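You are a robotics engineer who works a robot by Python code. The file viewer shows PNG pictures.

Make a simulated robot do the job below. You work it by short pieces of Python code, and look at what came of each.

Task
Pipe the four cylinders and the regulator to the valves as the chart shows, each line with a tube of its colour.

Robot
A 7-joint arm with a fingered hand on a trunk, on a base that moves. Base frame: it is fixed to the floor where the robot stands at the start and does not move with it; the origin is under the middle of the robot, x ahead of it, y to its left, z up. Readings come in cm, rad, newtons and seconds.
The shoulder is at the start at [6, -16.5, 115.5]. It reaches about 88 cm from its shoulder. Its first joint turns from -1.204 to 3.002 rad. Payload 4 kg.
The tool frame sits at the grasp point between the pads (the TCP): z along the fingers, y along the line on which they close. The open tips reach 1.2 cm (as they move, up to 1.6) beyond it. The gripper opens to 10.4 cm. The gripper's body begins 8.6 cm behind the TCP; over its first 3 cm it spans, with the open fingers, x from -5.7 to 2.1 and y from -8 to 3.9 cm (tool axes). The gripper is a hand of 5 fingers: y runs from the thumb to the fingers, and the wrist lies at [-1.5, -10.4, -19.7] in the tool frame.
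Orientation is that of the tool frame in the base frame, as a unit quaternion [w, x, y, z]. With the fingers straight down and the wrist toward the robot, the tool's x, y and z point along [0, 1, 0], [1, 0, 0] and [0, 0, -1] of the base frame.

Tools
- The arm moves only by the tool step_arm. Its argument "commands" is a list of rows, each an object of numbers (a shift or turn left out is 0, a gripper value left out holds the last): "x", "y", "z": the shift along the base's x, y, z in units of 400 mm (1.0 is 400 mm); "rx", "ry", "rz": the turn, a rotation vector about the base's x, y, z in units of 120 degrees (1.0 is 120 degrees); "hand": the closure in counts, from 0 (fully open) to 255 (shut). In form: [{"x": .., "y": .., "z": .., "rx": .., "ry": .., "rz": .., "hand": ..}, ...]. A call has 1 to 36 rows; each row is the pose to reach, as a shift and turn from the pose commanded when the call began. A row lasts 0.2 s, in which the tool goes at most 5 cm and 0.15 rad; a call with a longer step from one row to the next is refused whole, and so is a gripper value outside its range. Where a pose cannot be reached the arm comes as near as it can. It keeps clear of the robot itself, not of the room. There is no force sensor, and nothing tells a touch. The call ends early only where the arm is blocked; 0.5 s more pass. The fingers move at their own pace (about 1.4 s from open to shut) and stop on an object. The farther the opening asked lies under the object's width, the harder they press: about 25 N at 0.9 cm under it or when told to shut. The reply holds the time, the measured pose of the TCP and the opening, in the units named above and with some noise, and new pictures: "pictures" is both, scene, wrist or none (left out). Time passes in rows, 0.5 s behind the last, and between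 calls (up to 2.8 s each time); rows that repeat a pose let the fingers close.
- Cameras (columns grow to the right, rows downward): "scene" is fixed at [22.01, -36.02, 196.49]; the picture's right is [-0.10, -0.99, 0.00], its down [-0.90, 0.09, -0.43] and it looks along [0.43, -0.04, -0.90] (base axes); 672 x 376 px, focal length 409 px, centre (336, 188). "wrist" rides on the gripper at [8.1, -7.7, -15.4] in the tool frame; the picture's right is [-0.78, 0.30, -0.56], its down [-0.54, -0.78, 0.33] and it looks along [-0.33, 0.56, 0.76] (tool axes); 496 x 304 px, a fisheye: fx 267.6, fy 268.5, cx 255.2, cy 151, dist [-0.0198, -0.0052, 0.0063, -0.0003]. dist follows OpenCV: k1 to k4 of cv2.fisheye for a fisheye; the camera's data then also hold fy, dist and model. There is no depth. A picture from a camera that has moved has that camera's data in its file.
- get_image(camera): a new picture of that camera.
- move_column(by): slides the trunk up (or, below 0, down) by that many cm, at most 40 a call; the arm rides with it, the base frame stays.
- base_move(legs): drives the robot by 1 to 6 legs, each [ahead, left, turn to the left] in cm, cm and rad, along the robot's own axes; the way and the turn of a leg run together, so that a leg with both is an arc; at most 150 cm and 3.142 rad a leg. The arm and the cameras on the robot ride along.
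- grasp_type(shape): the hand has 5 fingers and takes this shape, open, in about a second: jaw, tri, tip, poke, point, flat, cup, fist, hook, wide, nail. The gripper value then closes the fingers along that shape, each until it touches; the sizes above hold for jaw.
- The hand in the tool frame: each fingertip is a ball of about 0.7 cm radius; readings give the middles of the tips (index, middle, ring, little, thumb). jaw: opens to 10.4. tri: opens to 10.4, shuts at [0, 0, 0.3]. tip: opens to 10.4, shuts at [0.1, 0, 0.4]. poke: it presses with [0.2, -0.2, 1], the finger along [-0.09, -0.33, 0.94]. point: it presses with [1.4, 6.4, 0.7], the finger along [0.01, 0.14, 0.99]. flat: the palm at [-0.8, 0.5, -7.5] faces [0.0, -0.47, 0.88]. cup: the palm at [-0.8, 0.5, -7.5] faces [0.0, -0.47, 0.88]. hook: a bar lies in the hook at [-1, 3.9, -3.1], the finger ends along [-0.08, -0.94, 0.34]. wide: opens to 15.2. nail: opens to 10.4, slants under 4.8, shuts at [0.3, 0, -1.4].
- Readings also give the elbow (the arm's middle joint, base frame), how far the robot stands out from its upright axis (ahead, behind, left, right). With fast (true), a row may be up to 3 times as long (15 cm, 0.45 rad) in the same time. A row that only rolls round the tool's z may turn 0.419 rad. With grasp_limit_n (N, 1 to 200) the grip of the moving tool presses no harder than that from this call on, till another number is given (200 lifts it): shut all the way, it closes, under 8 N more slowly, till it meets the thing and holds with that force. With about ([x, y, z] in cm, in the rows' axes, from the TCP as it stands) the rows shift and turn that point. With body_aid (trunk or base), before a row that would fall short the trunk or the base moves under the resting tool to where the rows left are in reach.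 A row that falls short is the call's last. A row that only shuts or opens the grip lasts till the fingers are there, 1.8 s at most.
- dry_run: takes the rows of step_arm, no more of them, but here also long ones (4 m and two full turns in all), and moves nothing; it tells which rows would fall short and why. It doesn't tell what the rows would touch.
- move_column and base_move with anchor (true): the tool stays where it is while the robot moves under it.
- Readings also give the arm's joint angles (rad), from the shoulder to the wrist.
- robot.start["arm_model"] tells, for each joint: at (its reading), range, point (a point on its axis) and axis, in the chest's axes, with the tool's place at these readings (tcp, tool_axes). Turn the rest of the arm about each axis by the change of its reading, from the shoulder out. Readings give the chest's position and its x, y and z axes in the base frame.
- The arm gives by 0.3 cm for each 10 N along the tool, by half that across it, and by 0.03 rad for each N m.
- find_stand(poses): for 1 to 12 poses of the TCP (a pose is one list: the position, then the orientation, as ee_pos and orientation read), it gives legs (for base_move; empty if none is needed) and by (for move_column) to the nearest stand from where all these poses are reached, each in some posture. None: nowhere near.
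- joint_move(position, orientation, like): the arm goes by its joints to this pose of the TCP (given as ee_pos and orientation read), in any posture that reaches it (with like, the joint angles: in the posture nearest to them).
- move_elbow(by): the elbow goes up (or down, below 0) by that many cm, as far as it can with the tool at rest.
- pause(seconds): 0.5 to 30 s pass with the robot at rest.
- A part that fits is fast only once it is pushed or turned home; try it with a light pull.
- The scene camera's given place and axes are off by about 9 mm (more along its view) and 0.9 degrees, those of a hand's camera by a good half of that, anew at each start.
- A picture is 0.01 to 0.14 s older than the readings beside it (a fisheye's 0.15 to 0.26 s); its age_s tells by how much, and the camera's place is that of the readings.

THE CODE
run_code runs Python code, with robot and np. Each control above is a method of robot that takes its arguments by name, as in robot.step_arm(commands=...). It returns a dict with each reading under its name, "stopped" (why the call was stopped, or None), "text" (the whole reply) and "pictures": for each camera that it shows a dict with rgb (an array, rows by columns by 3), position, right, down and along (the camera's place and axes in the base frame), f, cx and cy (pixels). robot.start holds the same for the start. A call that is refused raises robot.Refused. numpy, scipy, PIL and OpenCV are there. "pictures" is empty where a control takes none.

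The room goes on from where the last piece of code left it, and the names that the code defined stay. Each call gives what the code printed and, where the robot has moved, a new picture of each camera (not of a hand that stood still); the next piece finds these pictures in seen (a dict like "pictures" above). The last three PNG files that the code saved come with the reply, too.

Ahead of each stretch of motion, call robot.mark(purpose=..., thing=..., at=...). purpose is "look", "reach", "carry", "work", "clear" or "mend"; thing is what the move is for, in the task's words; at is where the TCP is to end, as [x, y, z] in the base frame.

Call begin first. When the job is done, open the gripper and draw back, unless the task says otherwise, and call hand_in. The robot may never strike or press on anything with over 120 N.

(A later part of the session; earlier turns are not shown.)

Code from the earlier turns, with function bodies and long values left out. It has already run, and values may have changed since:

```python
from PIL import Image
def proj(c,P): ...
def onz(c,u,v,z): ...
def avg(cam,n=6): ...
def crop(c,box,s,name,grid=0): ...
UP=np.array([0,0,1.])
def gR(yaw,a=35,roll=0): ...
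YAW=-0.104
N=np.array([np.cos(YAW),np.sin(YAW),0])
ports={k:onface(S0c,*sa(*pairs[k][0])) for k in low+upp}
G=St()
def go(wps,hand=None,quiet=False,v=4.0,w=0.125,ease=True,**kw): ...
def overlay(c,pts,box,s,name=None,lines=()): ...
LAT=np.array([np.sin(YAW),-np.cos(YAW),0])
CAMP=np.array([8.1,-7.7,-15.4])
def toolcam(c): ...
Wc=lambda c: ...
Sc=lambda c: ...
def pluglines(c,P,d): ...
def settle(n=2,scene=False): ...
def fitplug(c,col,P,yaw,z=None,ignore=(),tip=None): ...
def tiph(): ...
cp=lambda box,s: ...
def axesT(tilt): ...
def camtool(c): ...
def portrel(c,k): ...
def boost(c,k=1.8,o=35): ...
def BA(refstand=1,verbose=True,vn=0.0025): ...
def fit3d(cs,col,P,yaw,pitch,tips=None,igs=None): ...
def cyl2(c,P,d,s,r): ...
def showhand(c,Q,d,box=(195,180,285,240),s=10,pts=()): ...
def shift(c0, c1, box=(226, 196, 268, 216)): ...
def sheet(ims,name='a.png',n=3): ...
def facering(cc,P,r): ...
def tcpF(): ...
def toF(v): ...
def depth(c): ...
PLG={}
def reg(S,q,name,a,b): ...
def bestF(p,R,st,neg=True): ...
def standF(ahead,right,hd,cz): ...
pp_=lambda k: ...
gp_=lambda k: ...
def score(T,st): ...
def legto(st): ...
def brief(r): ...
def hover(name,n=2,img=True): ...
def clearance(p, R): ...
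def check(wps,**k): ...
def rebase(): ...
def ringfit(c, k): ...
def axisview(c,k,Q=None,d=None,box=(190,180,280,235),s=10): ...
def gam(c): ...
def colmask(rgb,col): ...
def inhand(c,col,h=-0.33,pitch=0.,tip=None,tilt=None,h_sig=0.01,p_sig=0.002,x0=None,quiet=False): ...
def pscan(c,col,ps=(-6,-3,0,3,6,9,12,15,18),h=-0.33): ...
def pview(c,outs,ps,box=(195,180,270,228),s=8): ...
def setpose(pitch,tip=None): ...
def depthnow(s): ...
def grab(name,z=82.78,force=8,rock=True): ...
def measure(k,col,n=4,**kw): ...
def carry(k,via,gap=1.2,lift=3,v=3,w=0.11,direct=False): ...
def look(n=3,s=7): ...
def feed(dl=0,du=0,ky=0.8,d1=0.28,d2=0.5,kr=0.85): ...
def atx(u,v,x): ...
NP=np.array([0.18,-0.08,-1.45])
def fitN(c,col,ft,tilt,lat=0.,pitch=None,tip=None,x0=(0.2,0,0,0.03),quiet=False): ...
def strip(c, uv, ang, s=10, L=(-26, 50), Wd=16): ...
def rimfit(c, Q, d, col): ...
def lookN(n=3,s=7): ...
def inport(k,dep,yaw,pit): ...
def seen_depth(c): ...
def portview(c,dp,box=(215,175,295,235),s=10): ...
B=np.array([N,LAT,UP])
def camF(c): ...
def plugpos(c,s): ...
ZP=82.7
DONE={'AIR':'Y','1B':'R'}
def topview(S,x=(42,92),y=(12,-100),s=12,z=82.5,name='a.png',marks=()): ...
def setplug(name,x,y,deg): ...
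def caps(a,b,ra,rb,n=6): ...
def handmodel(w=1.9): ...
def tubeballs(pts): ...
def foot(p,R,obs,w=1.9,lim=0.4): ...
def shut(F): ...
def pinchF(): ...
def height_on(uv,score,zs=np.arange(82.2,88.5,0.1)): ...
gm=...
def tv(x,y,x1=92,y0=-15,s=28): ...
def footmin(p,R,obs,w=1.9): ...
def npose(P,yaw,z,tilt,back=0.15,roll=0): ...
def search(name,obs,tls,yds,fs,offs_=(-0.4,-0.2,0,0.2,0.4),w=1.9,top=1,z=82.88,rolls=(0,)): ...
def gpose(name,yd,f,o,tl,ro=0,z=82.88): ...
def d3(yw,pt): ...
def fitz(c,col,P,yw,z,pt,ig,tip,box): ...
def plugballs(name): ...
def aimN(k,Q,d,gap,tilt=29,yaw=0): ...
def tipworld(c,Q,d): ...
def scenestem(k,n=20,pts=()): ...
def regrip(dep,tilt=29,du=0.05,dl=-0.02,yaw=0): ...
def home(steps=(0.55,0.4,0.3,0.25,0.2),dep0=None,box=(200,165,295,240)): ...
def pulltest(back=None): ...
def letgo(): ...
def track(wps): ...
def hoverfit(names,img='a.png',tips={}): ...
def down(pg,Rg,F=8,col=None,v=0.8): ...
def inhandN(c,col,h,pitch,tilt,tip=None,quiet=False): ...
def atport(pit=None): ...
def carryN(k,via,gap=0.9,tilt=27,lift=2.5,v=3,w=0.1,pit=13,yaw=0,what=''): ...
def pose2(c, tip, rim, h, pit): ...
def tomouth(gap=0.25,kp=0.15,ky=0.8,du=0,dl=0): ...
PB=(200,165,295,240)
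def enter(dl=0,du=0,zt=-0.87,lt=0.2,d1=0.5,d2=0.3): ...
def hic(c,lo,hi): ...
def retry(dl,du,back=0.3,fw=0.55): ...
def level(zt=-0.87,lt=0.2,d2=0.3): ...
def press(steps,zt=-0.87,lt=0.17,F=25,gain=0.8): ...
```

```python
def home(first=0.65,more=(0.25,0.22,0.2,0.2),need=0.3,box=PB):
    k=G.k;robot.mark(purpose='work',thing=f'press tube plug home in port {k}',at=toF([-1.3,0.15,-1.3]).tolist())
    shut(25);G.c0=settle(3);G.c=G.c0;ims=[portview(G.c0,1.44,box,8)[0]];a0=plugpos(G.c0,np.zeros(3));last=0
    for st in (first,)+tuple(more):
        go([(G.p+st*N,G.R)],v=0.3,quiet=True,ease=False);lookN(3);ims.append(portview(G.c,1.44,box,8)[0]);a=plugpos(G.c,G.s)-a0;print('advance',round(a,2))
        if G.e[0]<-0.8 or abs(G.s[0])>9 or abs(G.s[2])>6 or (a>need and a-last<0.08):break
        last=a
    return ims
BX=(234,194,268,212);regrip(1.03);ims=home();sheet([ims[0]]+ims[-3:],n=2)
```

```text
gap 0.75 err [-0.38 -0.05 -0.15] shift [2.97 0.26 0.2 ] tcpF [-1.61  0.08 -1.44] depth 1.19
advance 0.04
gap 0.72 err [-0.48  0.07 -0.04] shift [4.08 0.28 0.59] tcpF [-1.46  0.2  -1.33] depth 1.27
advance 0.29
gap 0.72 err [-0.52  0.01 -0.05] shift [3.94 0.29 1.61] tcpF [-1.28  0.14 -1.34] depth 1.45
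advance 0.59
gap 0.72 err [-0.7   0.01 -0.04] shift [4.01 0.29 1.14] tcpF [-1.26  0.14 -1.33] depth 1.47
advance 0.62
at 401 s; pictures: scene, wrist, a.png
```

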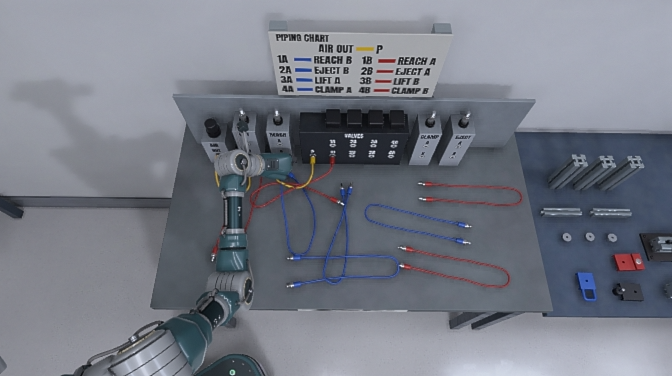

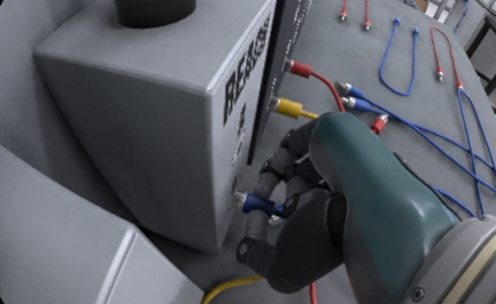

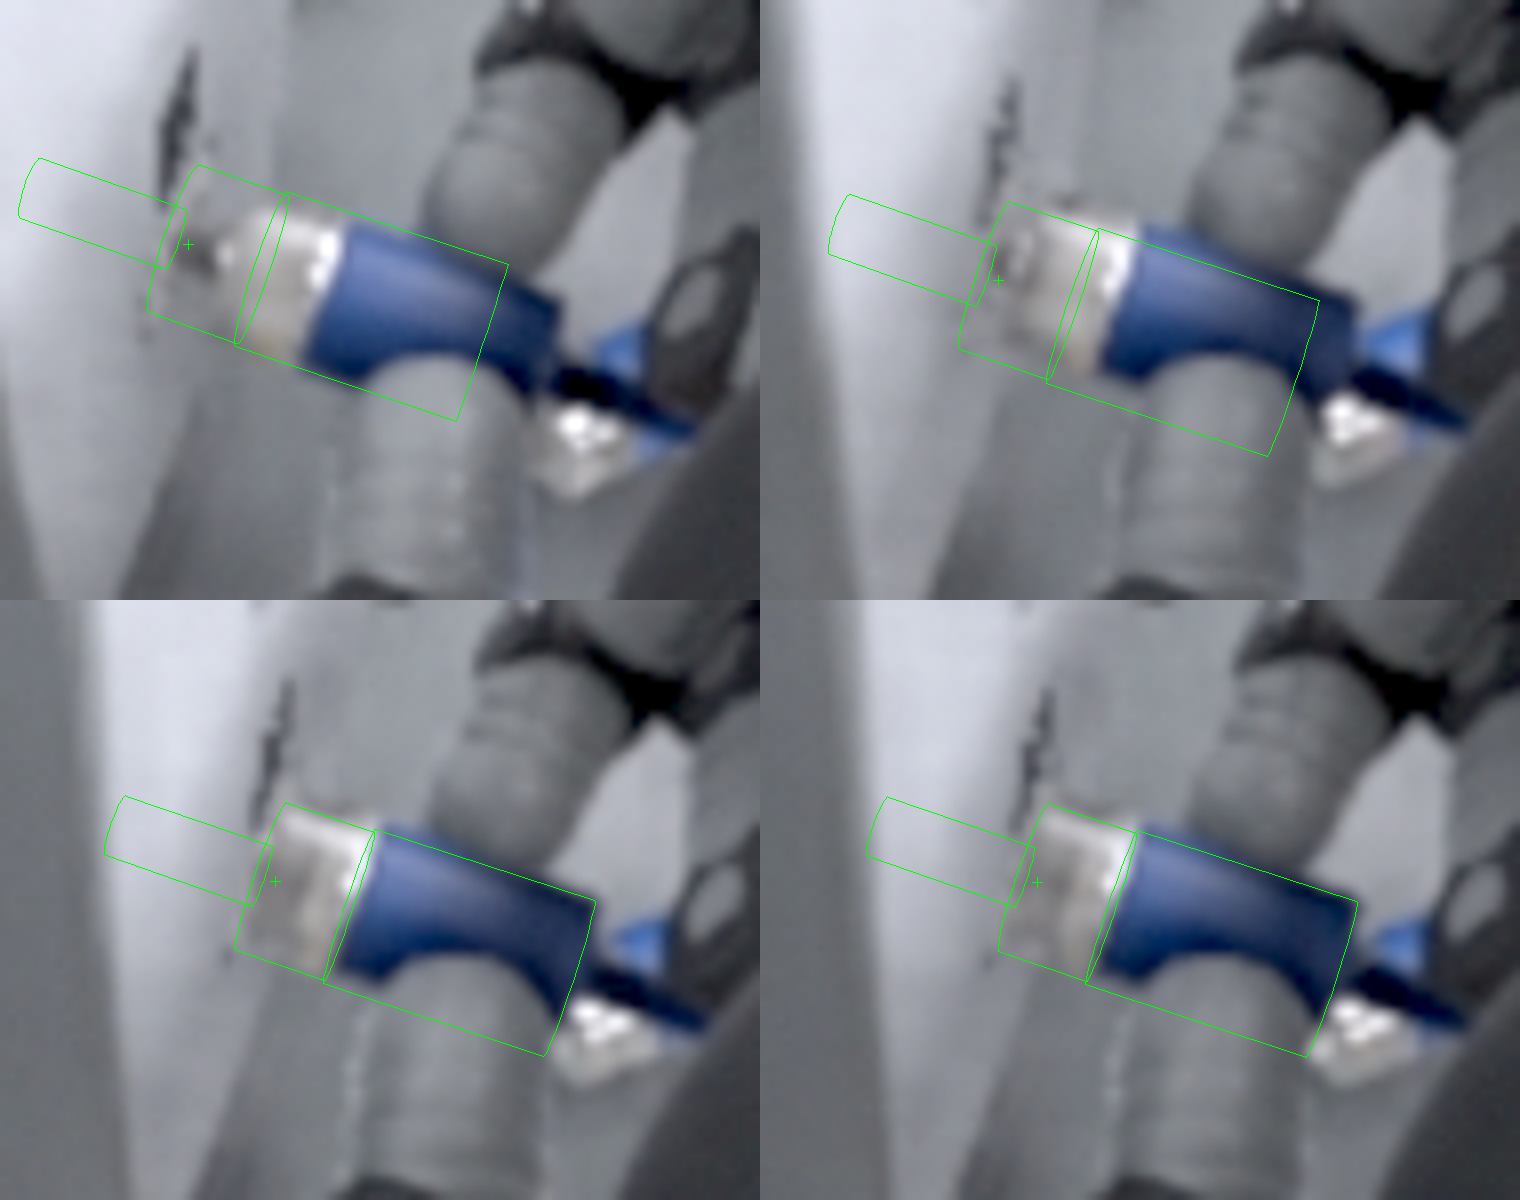

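```python
im,mv=pulltest();sheet([im])
if mv>-0.22:
    DONE['RB']='B'
    ph,Rh=npose(np.array([77.8,-30.0]),np.radians(18),89.,29,0)
    w0=(np.array(G.r['ee_pos'])+[0,0,2.2]-1.2*N,G.R,1.5)
    if check([w0,(ph,Rh,2.5)]):
        w0=letgo();robot.mark(purpose='reach',thing='blue tube plug for 1A',at=ph.tolist())
        go([w0,(ph,Rh,2.5)]);c=settle(6);G.c=c
        overlay(gm(c,200),[],(130,90,350,304),5,'b.png');S=avg('scene',8);topview(S,(58,92),(-5,-50),28,name='c.png')
```

```text
gap 0.65 err [ 0.36 -0.15 -0.11] shift [-0.09 -0.82  3.26] tcpF [-1.4  -0.02 -1.4 ] depth 1.62
plug moved under the pull -0.16
7 rows, clearance 1.3 every row is in reach
t 405.2 pos [78.42, -29.83, 87.91] gap 2.3 stopped None q [0.002, 0.44, 0.66, 1.731, -0.073, -1.314, 1.319] elbow [34.51, -19.85, 93.38] chestz 123.69
  err [0.08 0.08 0.27] 0.007
at 406 s; pictures: scene, wrist, a.png, b.png, c.png
```

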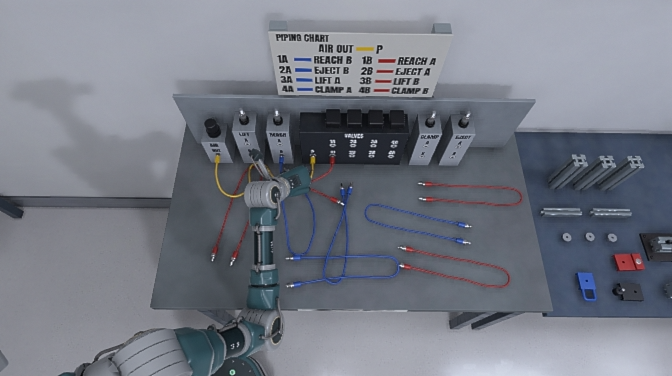

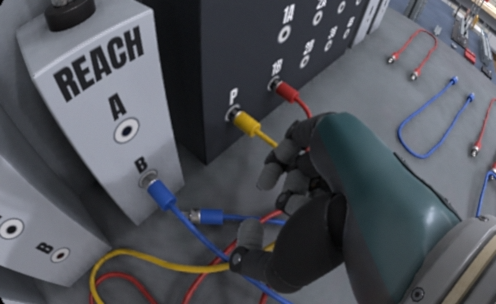

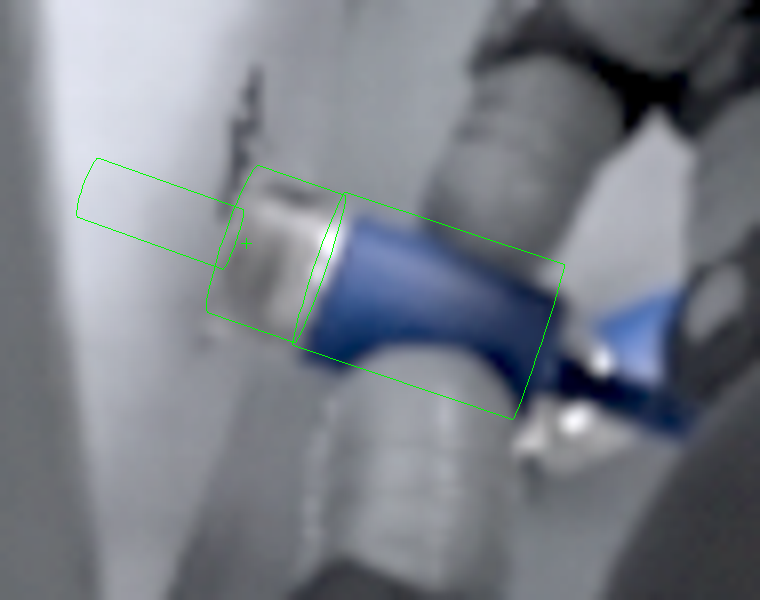

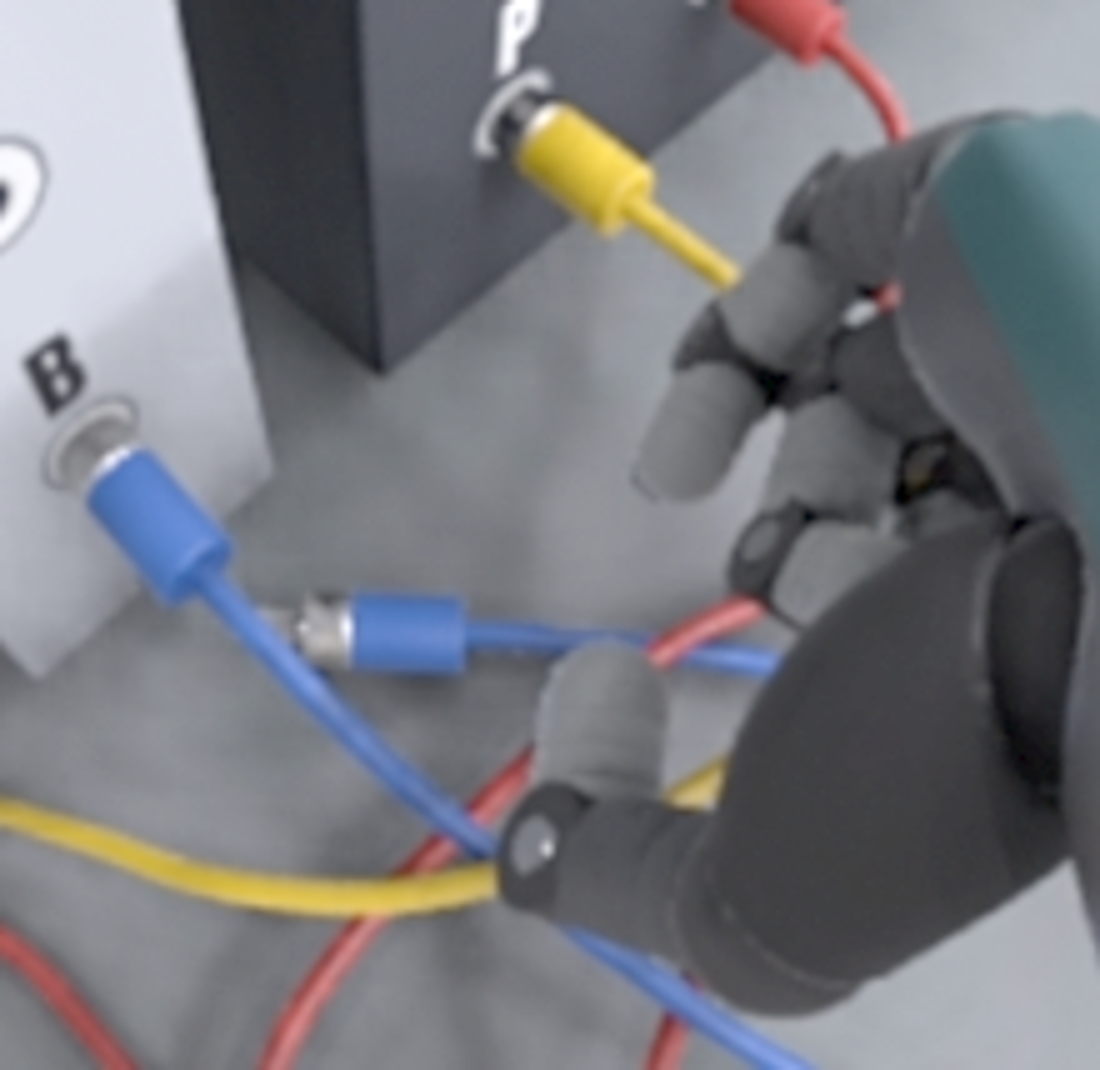

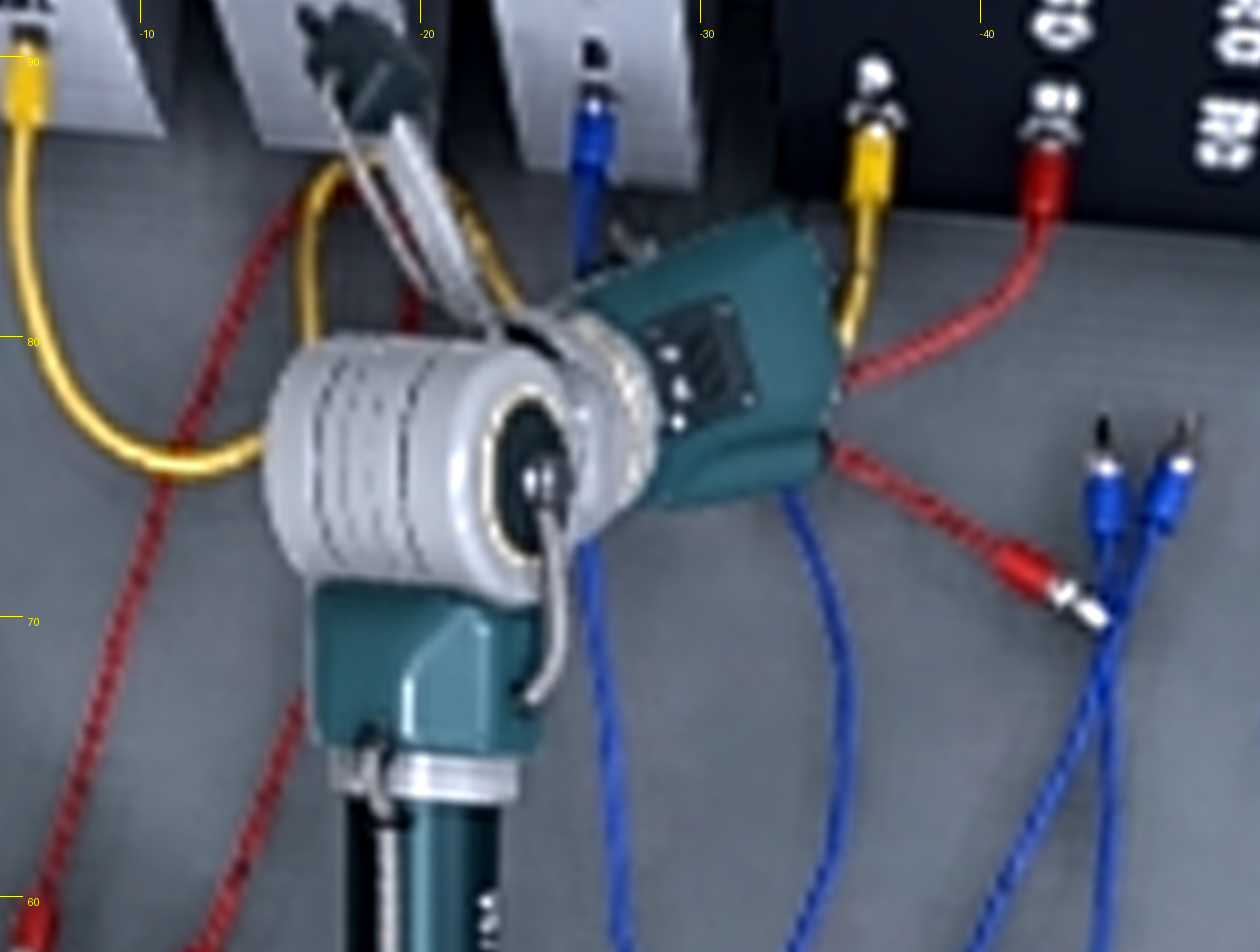

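```python
cc=Wc(G.c);q=cp((130,90),5)
A=onz(cc,*q(408,634),ZP);Bq=onz(cc,*q(310,633),ZP);PLG['B1b']=fitplug(cc,'B',A,np.arctan2(*(Bq-A)[[1,0]]),ZP,ignore=[np.array([[140,170],[180,170],[180,203],[215,245],[190,245],[160,215]],float)]);P,yw=PLG['B1b'];print(P,np.degrees(yw))
print('red',[onz(cc,*q(*u),82.9).round(1) for u in((750,608),(650,660),(530,760),(430,860))])
pg,Rg=gpose('B1b',np.degrees(yw)-10,-0.3,0,27)
wp=[npose(np.array([78.0,-31.2]),np.radians(12),87.5,28,0)+(1.5,),npose(np.array([78.2,-31.2]),np.radians(14),84.7,27,0)+(1.2,),(pg+[0,0,1.6],Rg,1.2)]
if check(wp+[(pg,Rg)],w=0.08):
    robot.mark(purpose='reach',thing='blue tube plug for 1A',at=pg.tolist())
    go(wp,w=0.08);hoverfit(['B1b'])
```

```text
[ 81.24 -28.96  82.7 ] 37.21476976946575
red [array([ 76.6, -33.1,  82.9]), array([ 77.5, -31.2,  82.9]), array([ 78.1, -28.4,  82.9]), array([ 78.4, -25.9,  82.9])]
9 rows, clearance 3.1 every row is in reach
t 407.9 pos [81.64, -28.93, 83.29] gap 2.2 stopped None q [0.026, 0.487, 0.592, 1.532, 0.021, -1.122, 1.222] elbow [35.93, -21.07, 93.93] chestz 123.55
  err [0.16 0.06 0.18] 0.007
B1b moved by [ 0.22 -0.07] -0.2 -> [ 81.46 -29.03] 37
at 408 s; pictures: scene, wrist, a.png
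```

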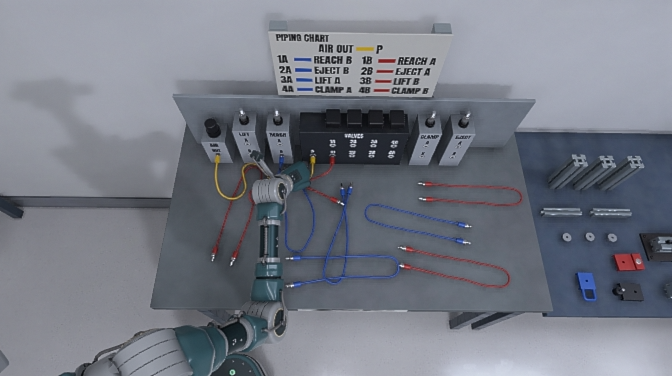

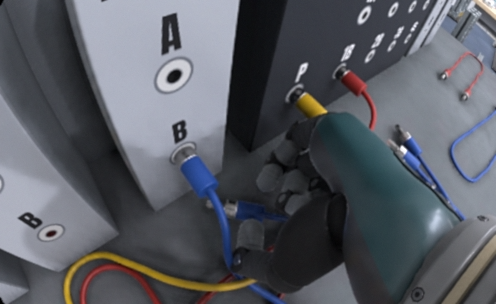

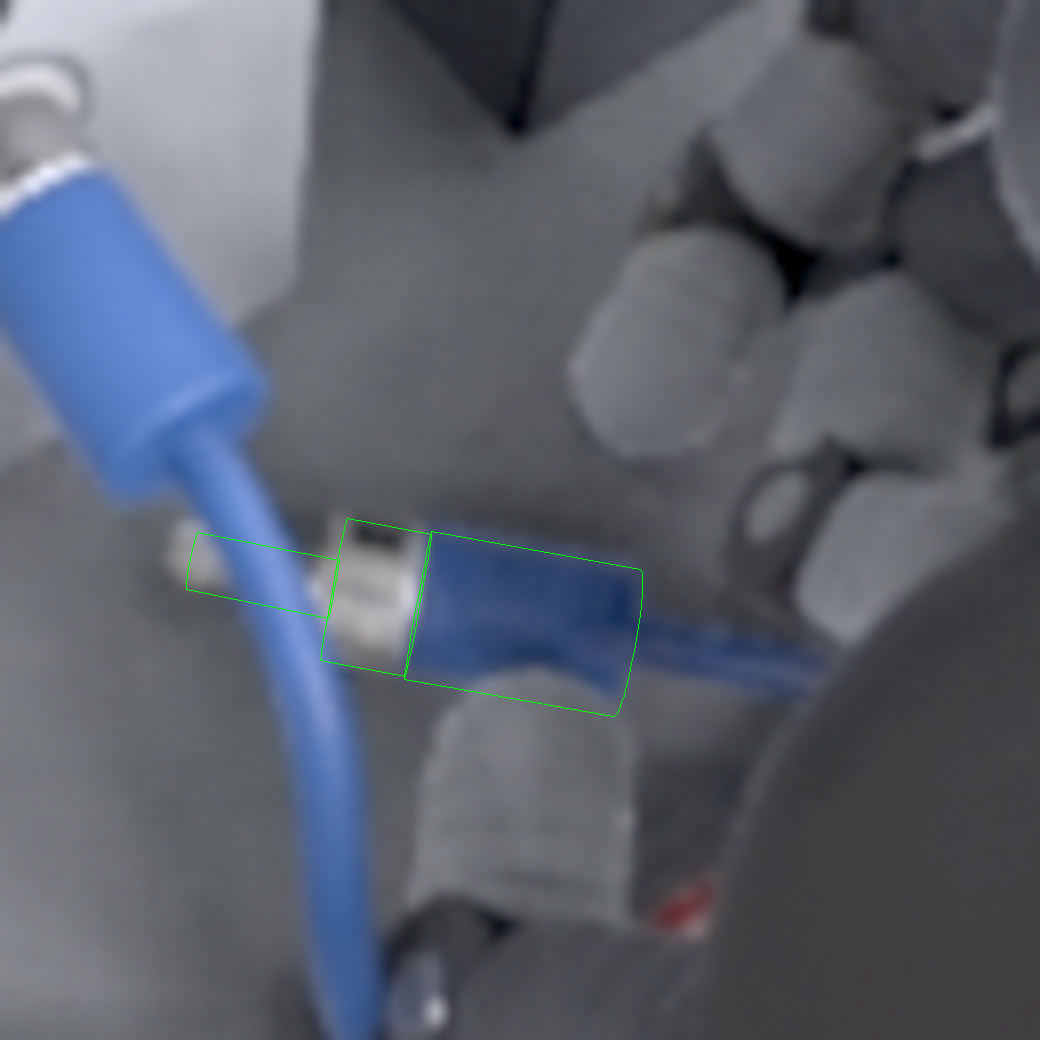

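```python
PLG['B1b']=G.fit['B1b'];pg,Rg=gpose('B1b',np.degrees(PLG['B1b'][1])-9,-0.3,0,27);G.col='B';down(pg,Rg,7)
```

```text
down: err [ 0.1  -0.03  0.47] tips [83.36, 83.44] [[0.2, 1.77, -1.43], [-0.85, -0.39, -4.71]]
held up
at 410 s; pictures: scene, wrist, a.png
```

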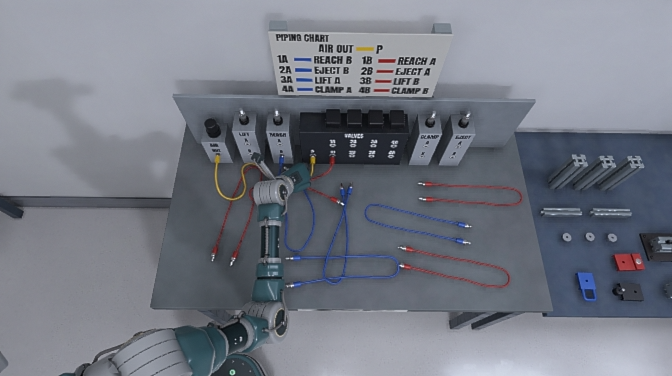

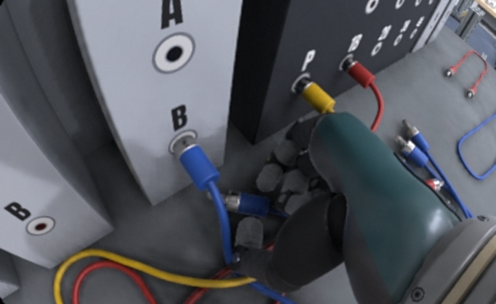

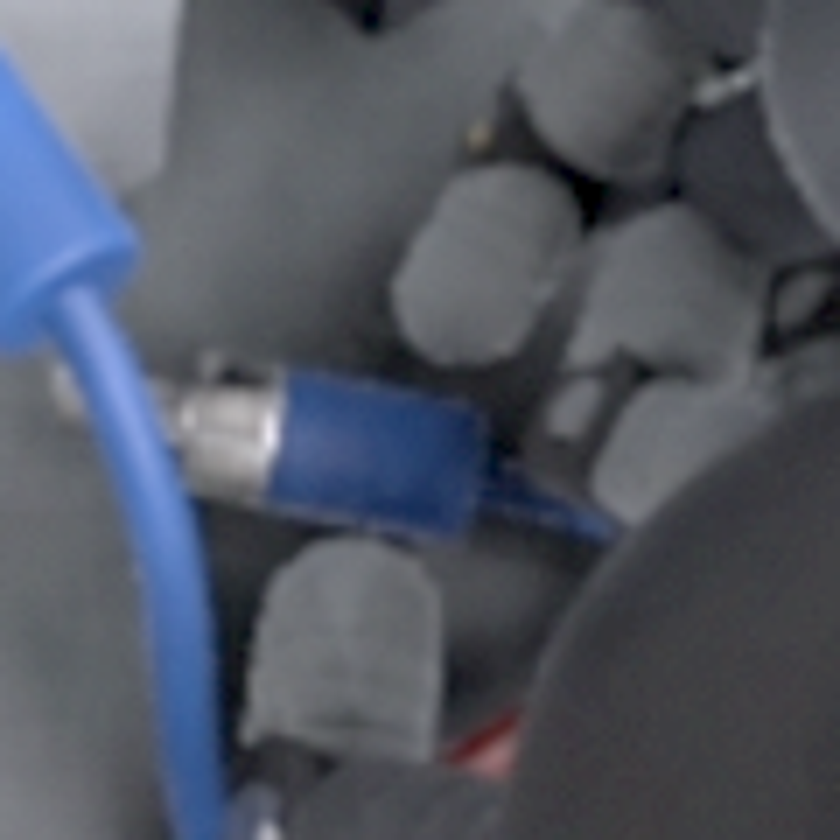

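```python
pg2,Rg2=gpose('B1b',np.degrees(PLG['B1b'][1])-9,-0.25,0,23,z=82.95)
go([(pg2,Rg2)],w=0.05,quiet=True,ease=False);print(np.array(G.r['ee_pos'])-G.p,tiph())
shut(7);c=settle(5);G.c=c;print('gap',G.r['finger_gap'],tiph(),G.r['fingertips'][0],G.r['fingertips'][4]);crop(gm(c,150),(200,140,320,260),7,'a.png')
```

```text
[0.18 0.14 0.33] [83.27, 83.23]
gap 0.68 [83.2, 83.33] [0.24, 0.98, -1.34] [0.24, -1.39, -1.49]
at 413 s; pictures: scene, wrist, a.png
```

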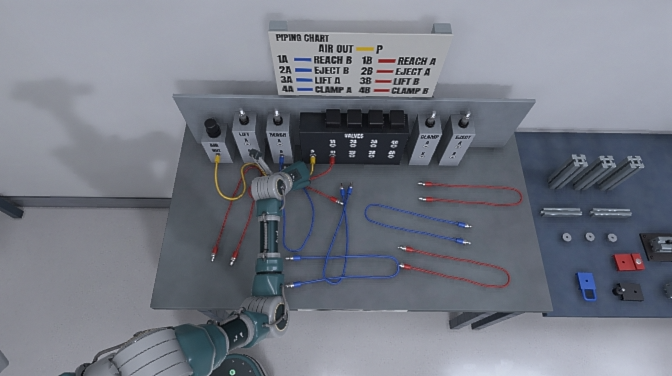

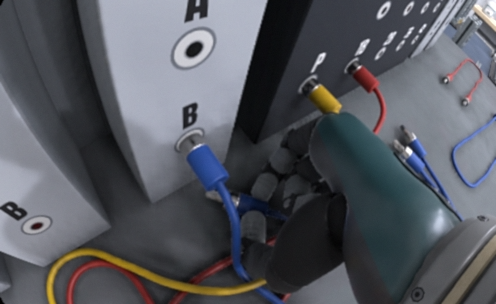

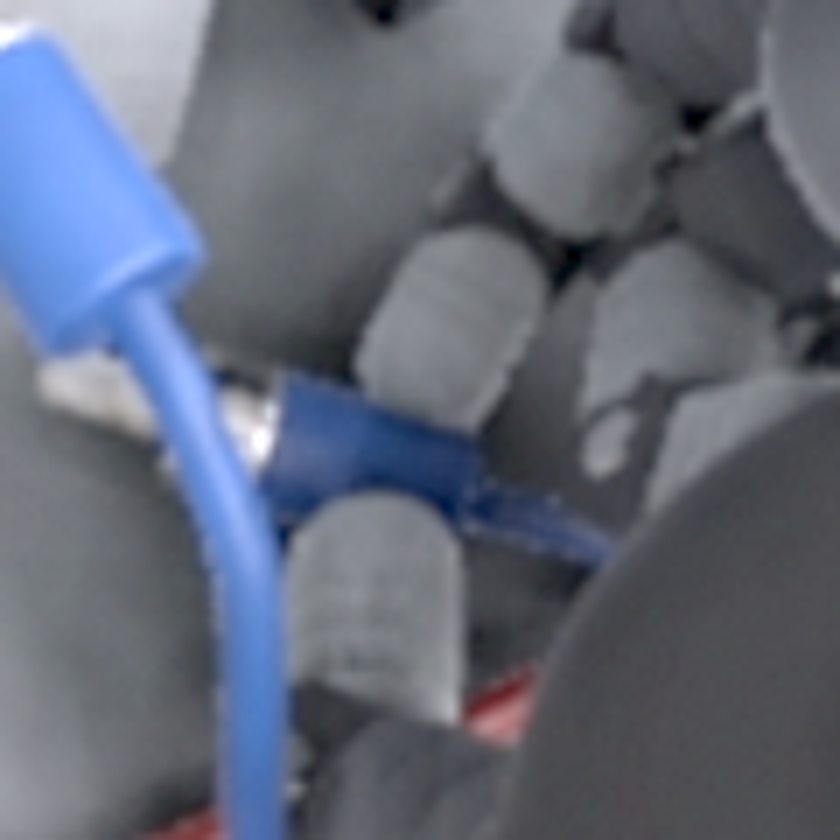

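```python
def carryN(k,via,gap=0.9,tilt=27,lift=2.5,v=3,w=0.1,pit=14,yaw=0,what='',fwd=0.4):
    G.k=k;G.pit=pit;dT,yT,uT=axesT(33);G.Q=(NP@dT+fwd)*dT-0.22*yT+G.h*uT;d=np.cos(np.radians(pit))*dT+np.sin(np.radians(pit))*uT
    pp,Rp=aimN(k,G.Q,d,gap+0.1,tilt,yaw)
    wp=([(G.p+[0,0,lift],G.R,1.3)] if lift else [])+via+[(pp-1.5*N+0.2*UP,Rp,v),(pp,Rp,1.2)]
    if not check(wp+[(pp+(gap+1.3)*N+0.5*UP,Rp)],v=v,w=w):return False
    print('lowest elbow',np.round(min((t[1] for t in track(wp)),key=lambda e:e[2]),1))
    robot.mark(purpose='carry',thing=f'{what} tube plug to port {k}',at=pp.tolist())
    if not go(wp,v=v,w=w):return False
    atport();return True
via=[npose(np.array([78.2,-31.3]),np.radians(18),84.6,23,0)+(1.3,),npose(np.array([76.5,-33.]),np.radians(10),91,22,0)+(2.2,),npose(np.array([76.5,-39.]),np.radians(0),95,21,0)+(2.5,)]
carryN('1A',via,tilt=20,lift=0,pit=17,what='blue',fwd=0.5)
```

```text
15 rows, clearance 1.1 every row is in reach
lowest elbow [ 35.5 -20.7  94.1]
t 416.5 pos [80.25, -41.89, 92.72] gap 0.58 stopped None q [0.274, 0.684, 0.642, 1.363, -0.246, -1.574, 1.436] elbow [43.82, -23.29, 99.28] chestz 123.53
  err [0.15 0.13 0.18] 0.009
gap 0.58 [0.24, 0.98, -1.34] [0.24, -1.39, -1.49] elbow [43.8, -22.92, 99.31]
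in hand: fwd of pinch 0.27 right -0.22 yaw 14.9 pitch 17 cost 15.2
port 1A score 8 px off [-0.52  2.82]
tip->port: ahead,right,up [ 1.12 -0.8  -0.33]  axis yaw(right),pitch deg [14.33  4.29]
cols from 327 rows from 143 port at [332.13 144.93]
[[ 21  20  20  38  58  50  44  59  27  20  24]
 [ 30  31  46  96 104  88 100 108  65  27  23]
 [ 78  80  67  80  68  61  61  86  84  51  39]
 [ 65  65  63  64  61  63  61  64  66  65  67]
 [ 67  66  67  66  65  66  66  65  65  66  67]
 [ 70  70  71  71  70  70  70  69  70  70  69]
 [ 61  66  71  71  75  76  75  75  76  76  77]]
at 417 s; pictures: scene, wrist, a.png, b.png
```

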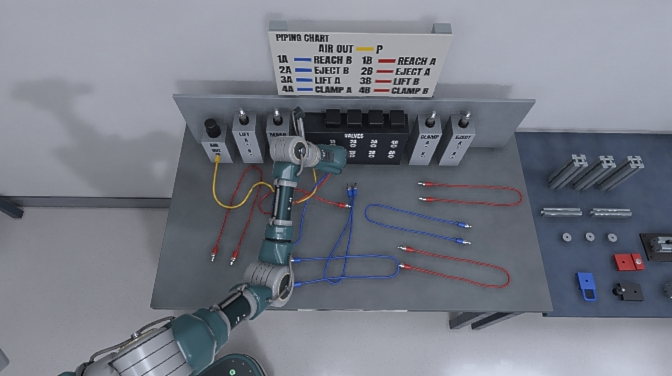

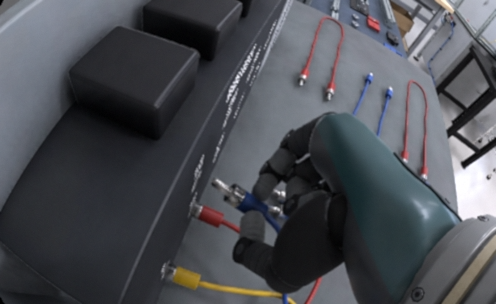

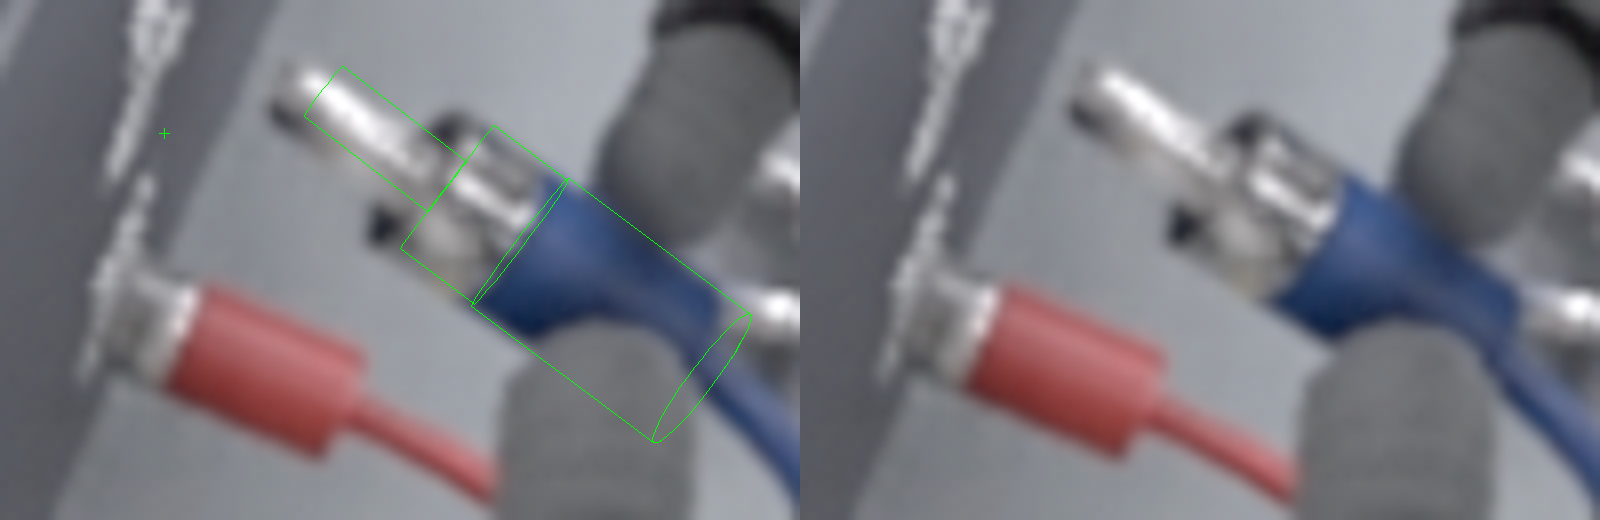

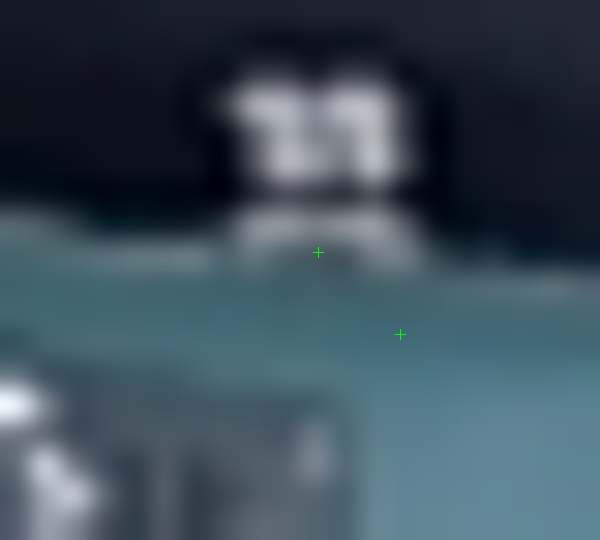

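```python
S=avg('scene',10);crop(boost(S,1.7,25),(230,120,390,280),7,'b.png')
c=avg('wrist',12);c['tp']=G.c['tp'];c['tR']=G.c['tR'];G.c=c;q=cp((178,170),8);ims=[]
for p in(17,24,31,38):
    Q,d=inhandN(c,'B',0.75,np.radians(p),33,tip=q(288,86));ims.append(np.array(overlay(gm(c,200),[],(203,170,283,230),10,None,pluglines(Wc(toolcam(c)),Q,d))))
sheet(ims,n=2)
```

```text
in hand: fwd of pinch 0.41 right -0.15 yaw 12.3 pitch 17 cost 31.6
in hand: fwd of pinch 0.41 right -0.16 yaw 9.5 pitch 24 cost 41.2
in hand: fwd of pinch 0.47 right -0.12 yaw 6.0 pitch 31 cost 57.8
in hand: fwd of pinch 0.56 right -0.07 yaw 1.9 pitch 38 cost 84.8
at 417 s; pictures: b.png, a.png
```

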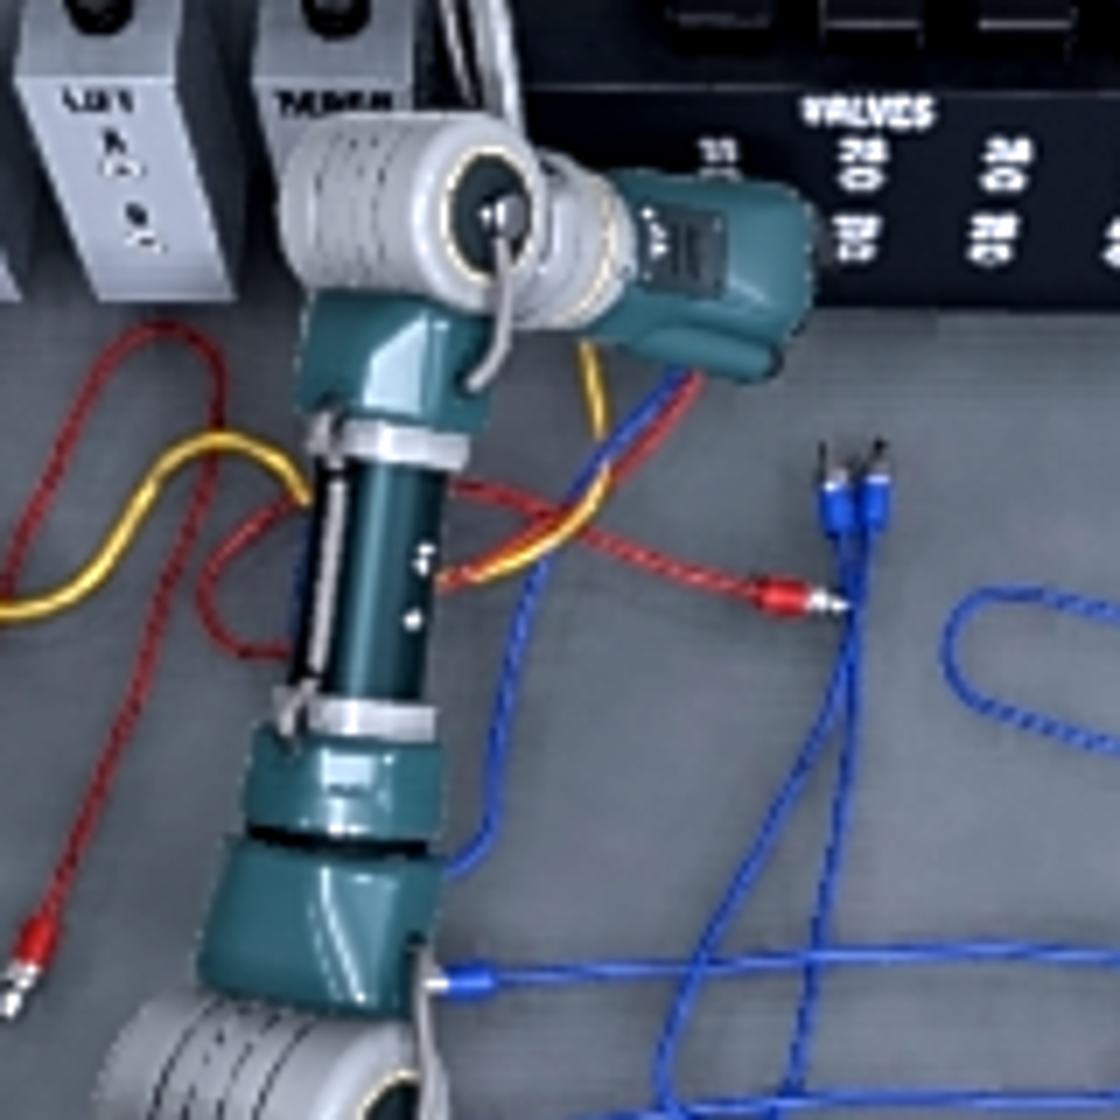

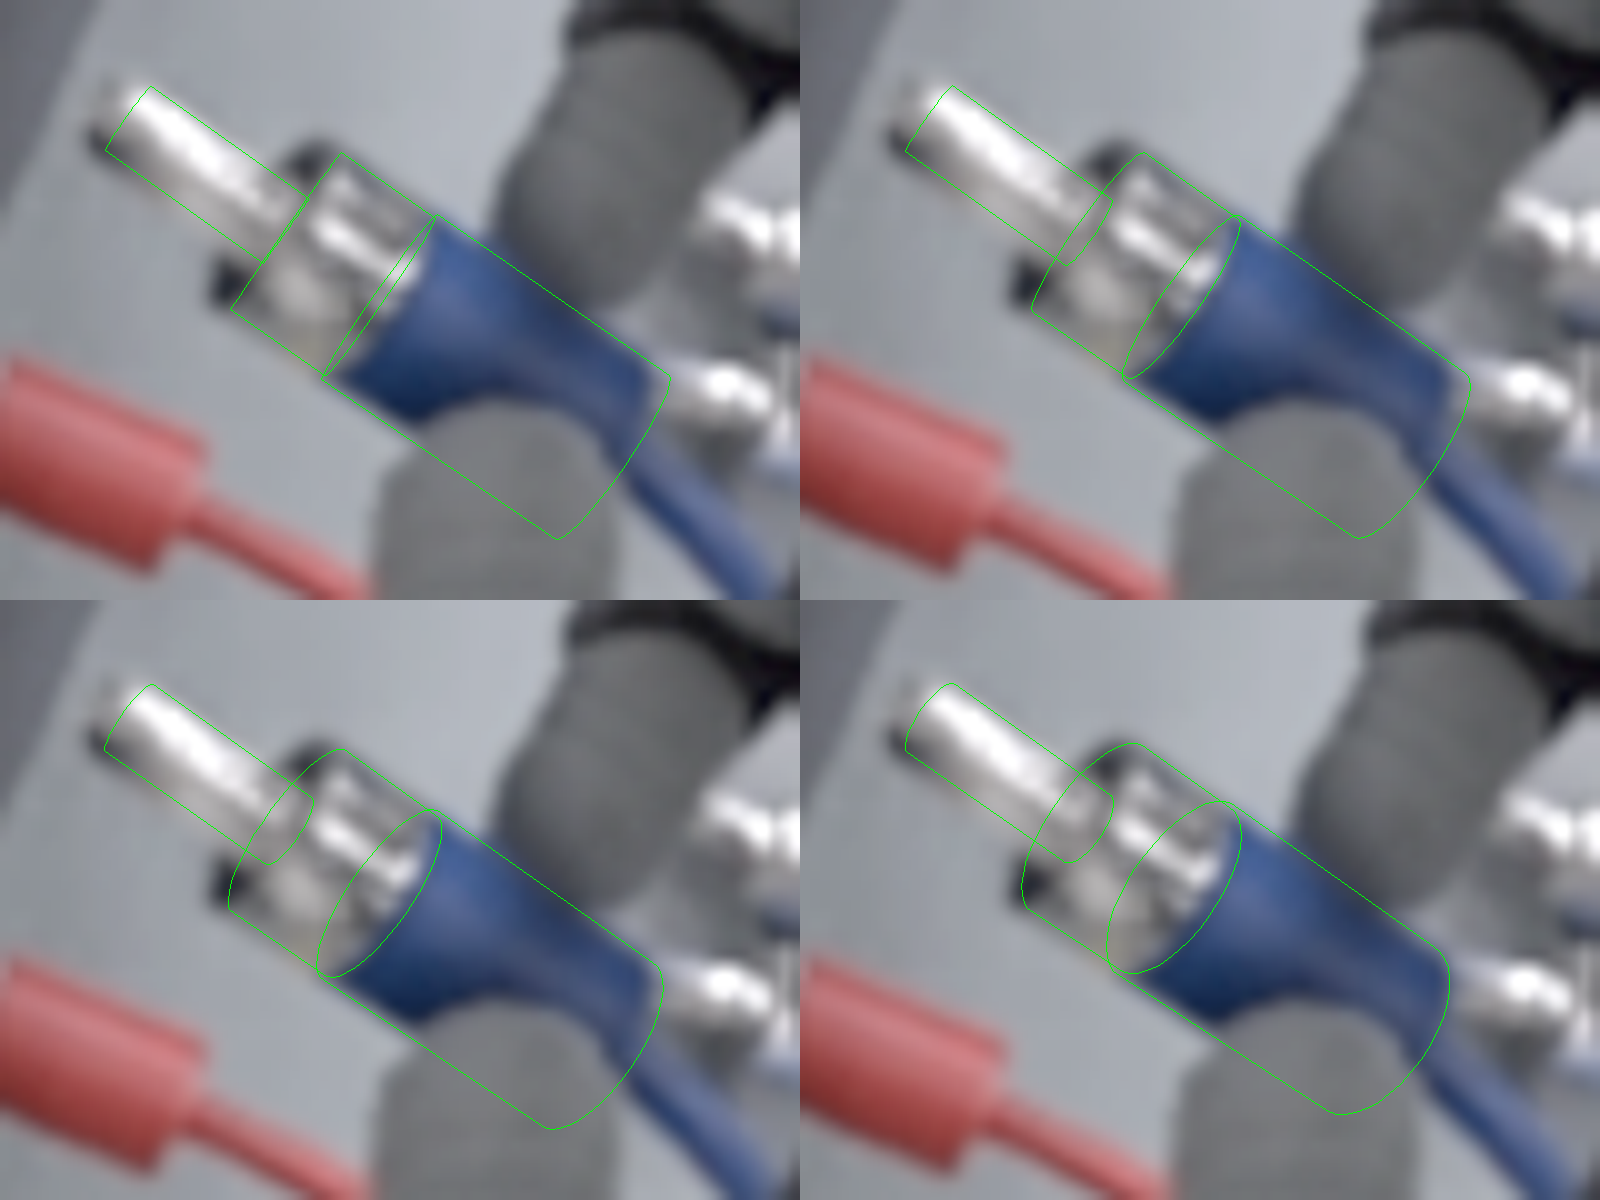

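```python
G.h=0.75;G.pit=30;q2=cp((203,170),10)
G.Q,G.d=pose2(G.c,q2(106,105),q2(375,297),G.h,G.pit)
def tipT(): return G.Q+3.17*G.d
def Rfor(tilt,ky=1.0):
    # hand pose at this tilt with the plug square to the face as seen from above
    R=gR(YAW,tilt);v=R@G.d;return gR(YAW+ky*np.arctan2(v@LAT,v@N),tilt)
R1=Rfor(30,0.9);p1=ports['1A']-0.55*N-R1@tipT();print(B@(R1@G.d),B@(p1-ports['1A']))
if check([(p1-0.5*N,R1),(p1,R1)],w=0.07):
    robot.mark(purpose='carry',thing='blue tube plug to the mouth of port 1A',at=p1.tolist())
    G.c0=G.c;BX=(238,192,268,214);go([(p1-0.6*N,R1,0.8),(p1,R1,0.5)],w=0.07,quiet=True);lookN(8);c=G.c
    G.Pt,uv=portrel(c,'1A');print('tip in port frame',B@(camtool(c)@(tipT()-G.Pt)))
    a=scenestem('1A',20,[ports['1A']+camtool(c)@(tipT()-G.Pt)]);b=np.array(overlay(gm(c,220),[uv,proj(Wc(toolcam(c)),tipT())],(190,160,250,205),12,None))
    Image.fromarray(np.hstack([a,b])).save('a.png')
```

```text
fwd of pinch 0.51 right -0.15 yaw 7.0 res [ 0.3  0.2 -0.4 -0.2]
[0.89 0.01 0.45] [-3.27  0.11 -2.2 ]
5 rows, clearance 2.2 every row is in reach
gap 0.58 err [-0.01 -0.07  0.16] shift [-0.34 -0.11 -0.32] tcpF [-3.28  0.03 -2.04] depth -0.29
port 1A score 32 px off [-0.45 -0.14]
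tip in port frame [-0.58 -0.16  0.09]
cols from 327 rows from 143 port at [332.13 144.93]
[[ 29  27  24  43  64  57  49  69  31  22  28]
 [ 27  24  48 111 115  97 110 125  69  26  26]
 [ 24  25  56 116  85  50  68  96  81  34  23]
 [ 25  23  27  55  83  90  97  64  36  22  24]
 [ 25  23  18  30  91  57  38  25  21  24  24]
 [ 24  24  18  47 132  62  17  21  24  24  24]
 [ 24  22  15  78 199  81  13  25  20  24  22]]
at 419 s; pictures: scene, wrist, a.png
```

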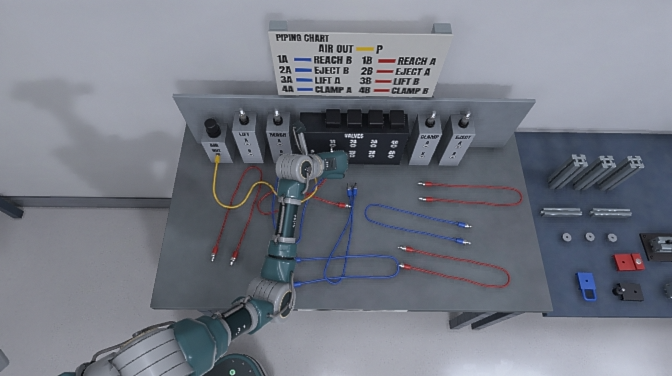

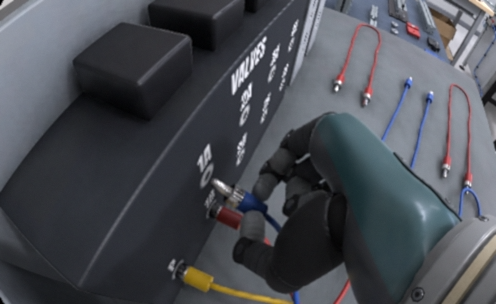

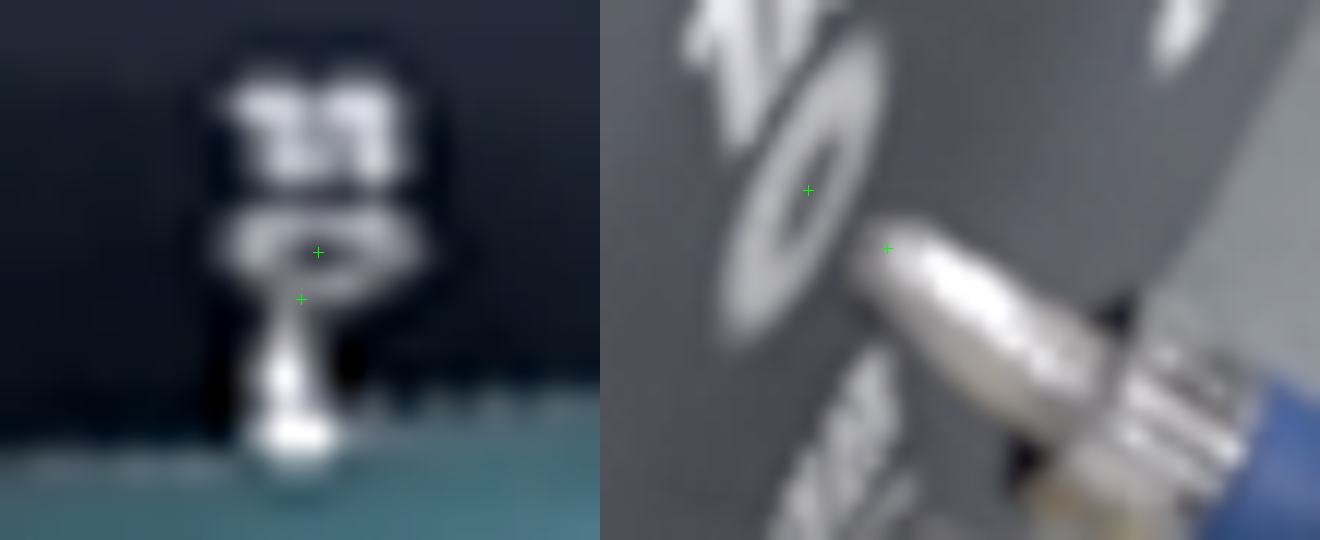

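```python
q3=cp((190,160),12);G.pit=33
G.Q,G.d=pose2(G.c,q3(877-600,241),q2(375,297)+[-0.3,-0.1],G.h,G.pit)
print('tip in port frame',B@(camtool(G.c)@(tipT()-G.Pt)),'scene px',proj(Sc(S),ports['1A']+camtool(G.c)@(tipT()-G.Pt)))
def tooltrue(c):
    # tool pose that belongs to an averaged hand-camera picture
    R=camtool(c);return c['position']-R@CAMP,R
pt_,Rt_=tooltrue(G.c);G.port=pt_+Rt_@G.Pt;print('port seen vs. map',B@(G.port-ports['1A']))
def tipF(n=4):
    c=settle(n);G.c=c;p_,R_=tooltrue(c);return B@(p_+R_@tipT()-G.port)
R1=Rfor(9,0.9);wp=[(G.port-0.6*N-Rfor(20,.9)@tipT(),Rfor(20,.9),1.0),(G.port-0.35*N-R1@tipT(),R1,1.0)]
if check(wp+[(wp[-1][0]+1.5*N,R1)],w=0.08):
    robot.mark(purpose='work',thing='blue tube plug into port 1A',at=(wp[-1][0]+1.4*N).tolist())
    G.c0=G.c;go(wp,w=0.08,quiet=True);t=tipF();print('tip',t,'shift',shift(G.c0,G.c,BX),np.degrees(B@(camtool(G.c)@G.d)))
    crop(gm(G.c,220),(170,140,310,250),8,'a.png')
```

```text
fwd of pinch 0.58 right -0.15 yaw 6.0 res [ 0.6  0.4 -0.6 -0.3]
tip in port frame [-0.6  -0.21  0.23] scene px [331.38 146.28]
port seen vs. map [ 0.03 -0.01  0.01]
7 rows, clearance -0.4 every row is in reach
at 419 s; pictures: scene, wrist
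```

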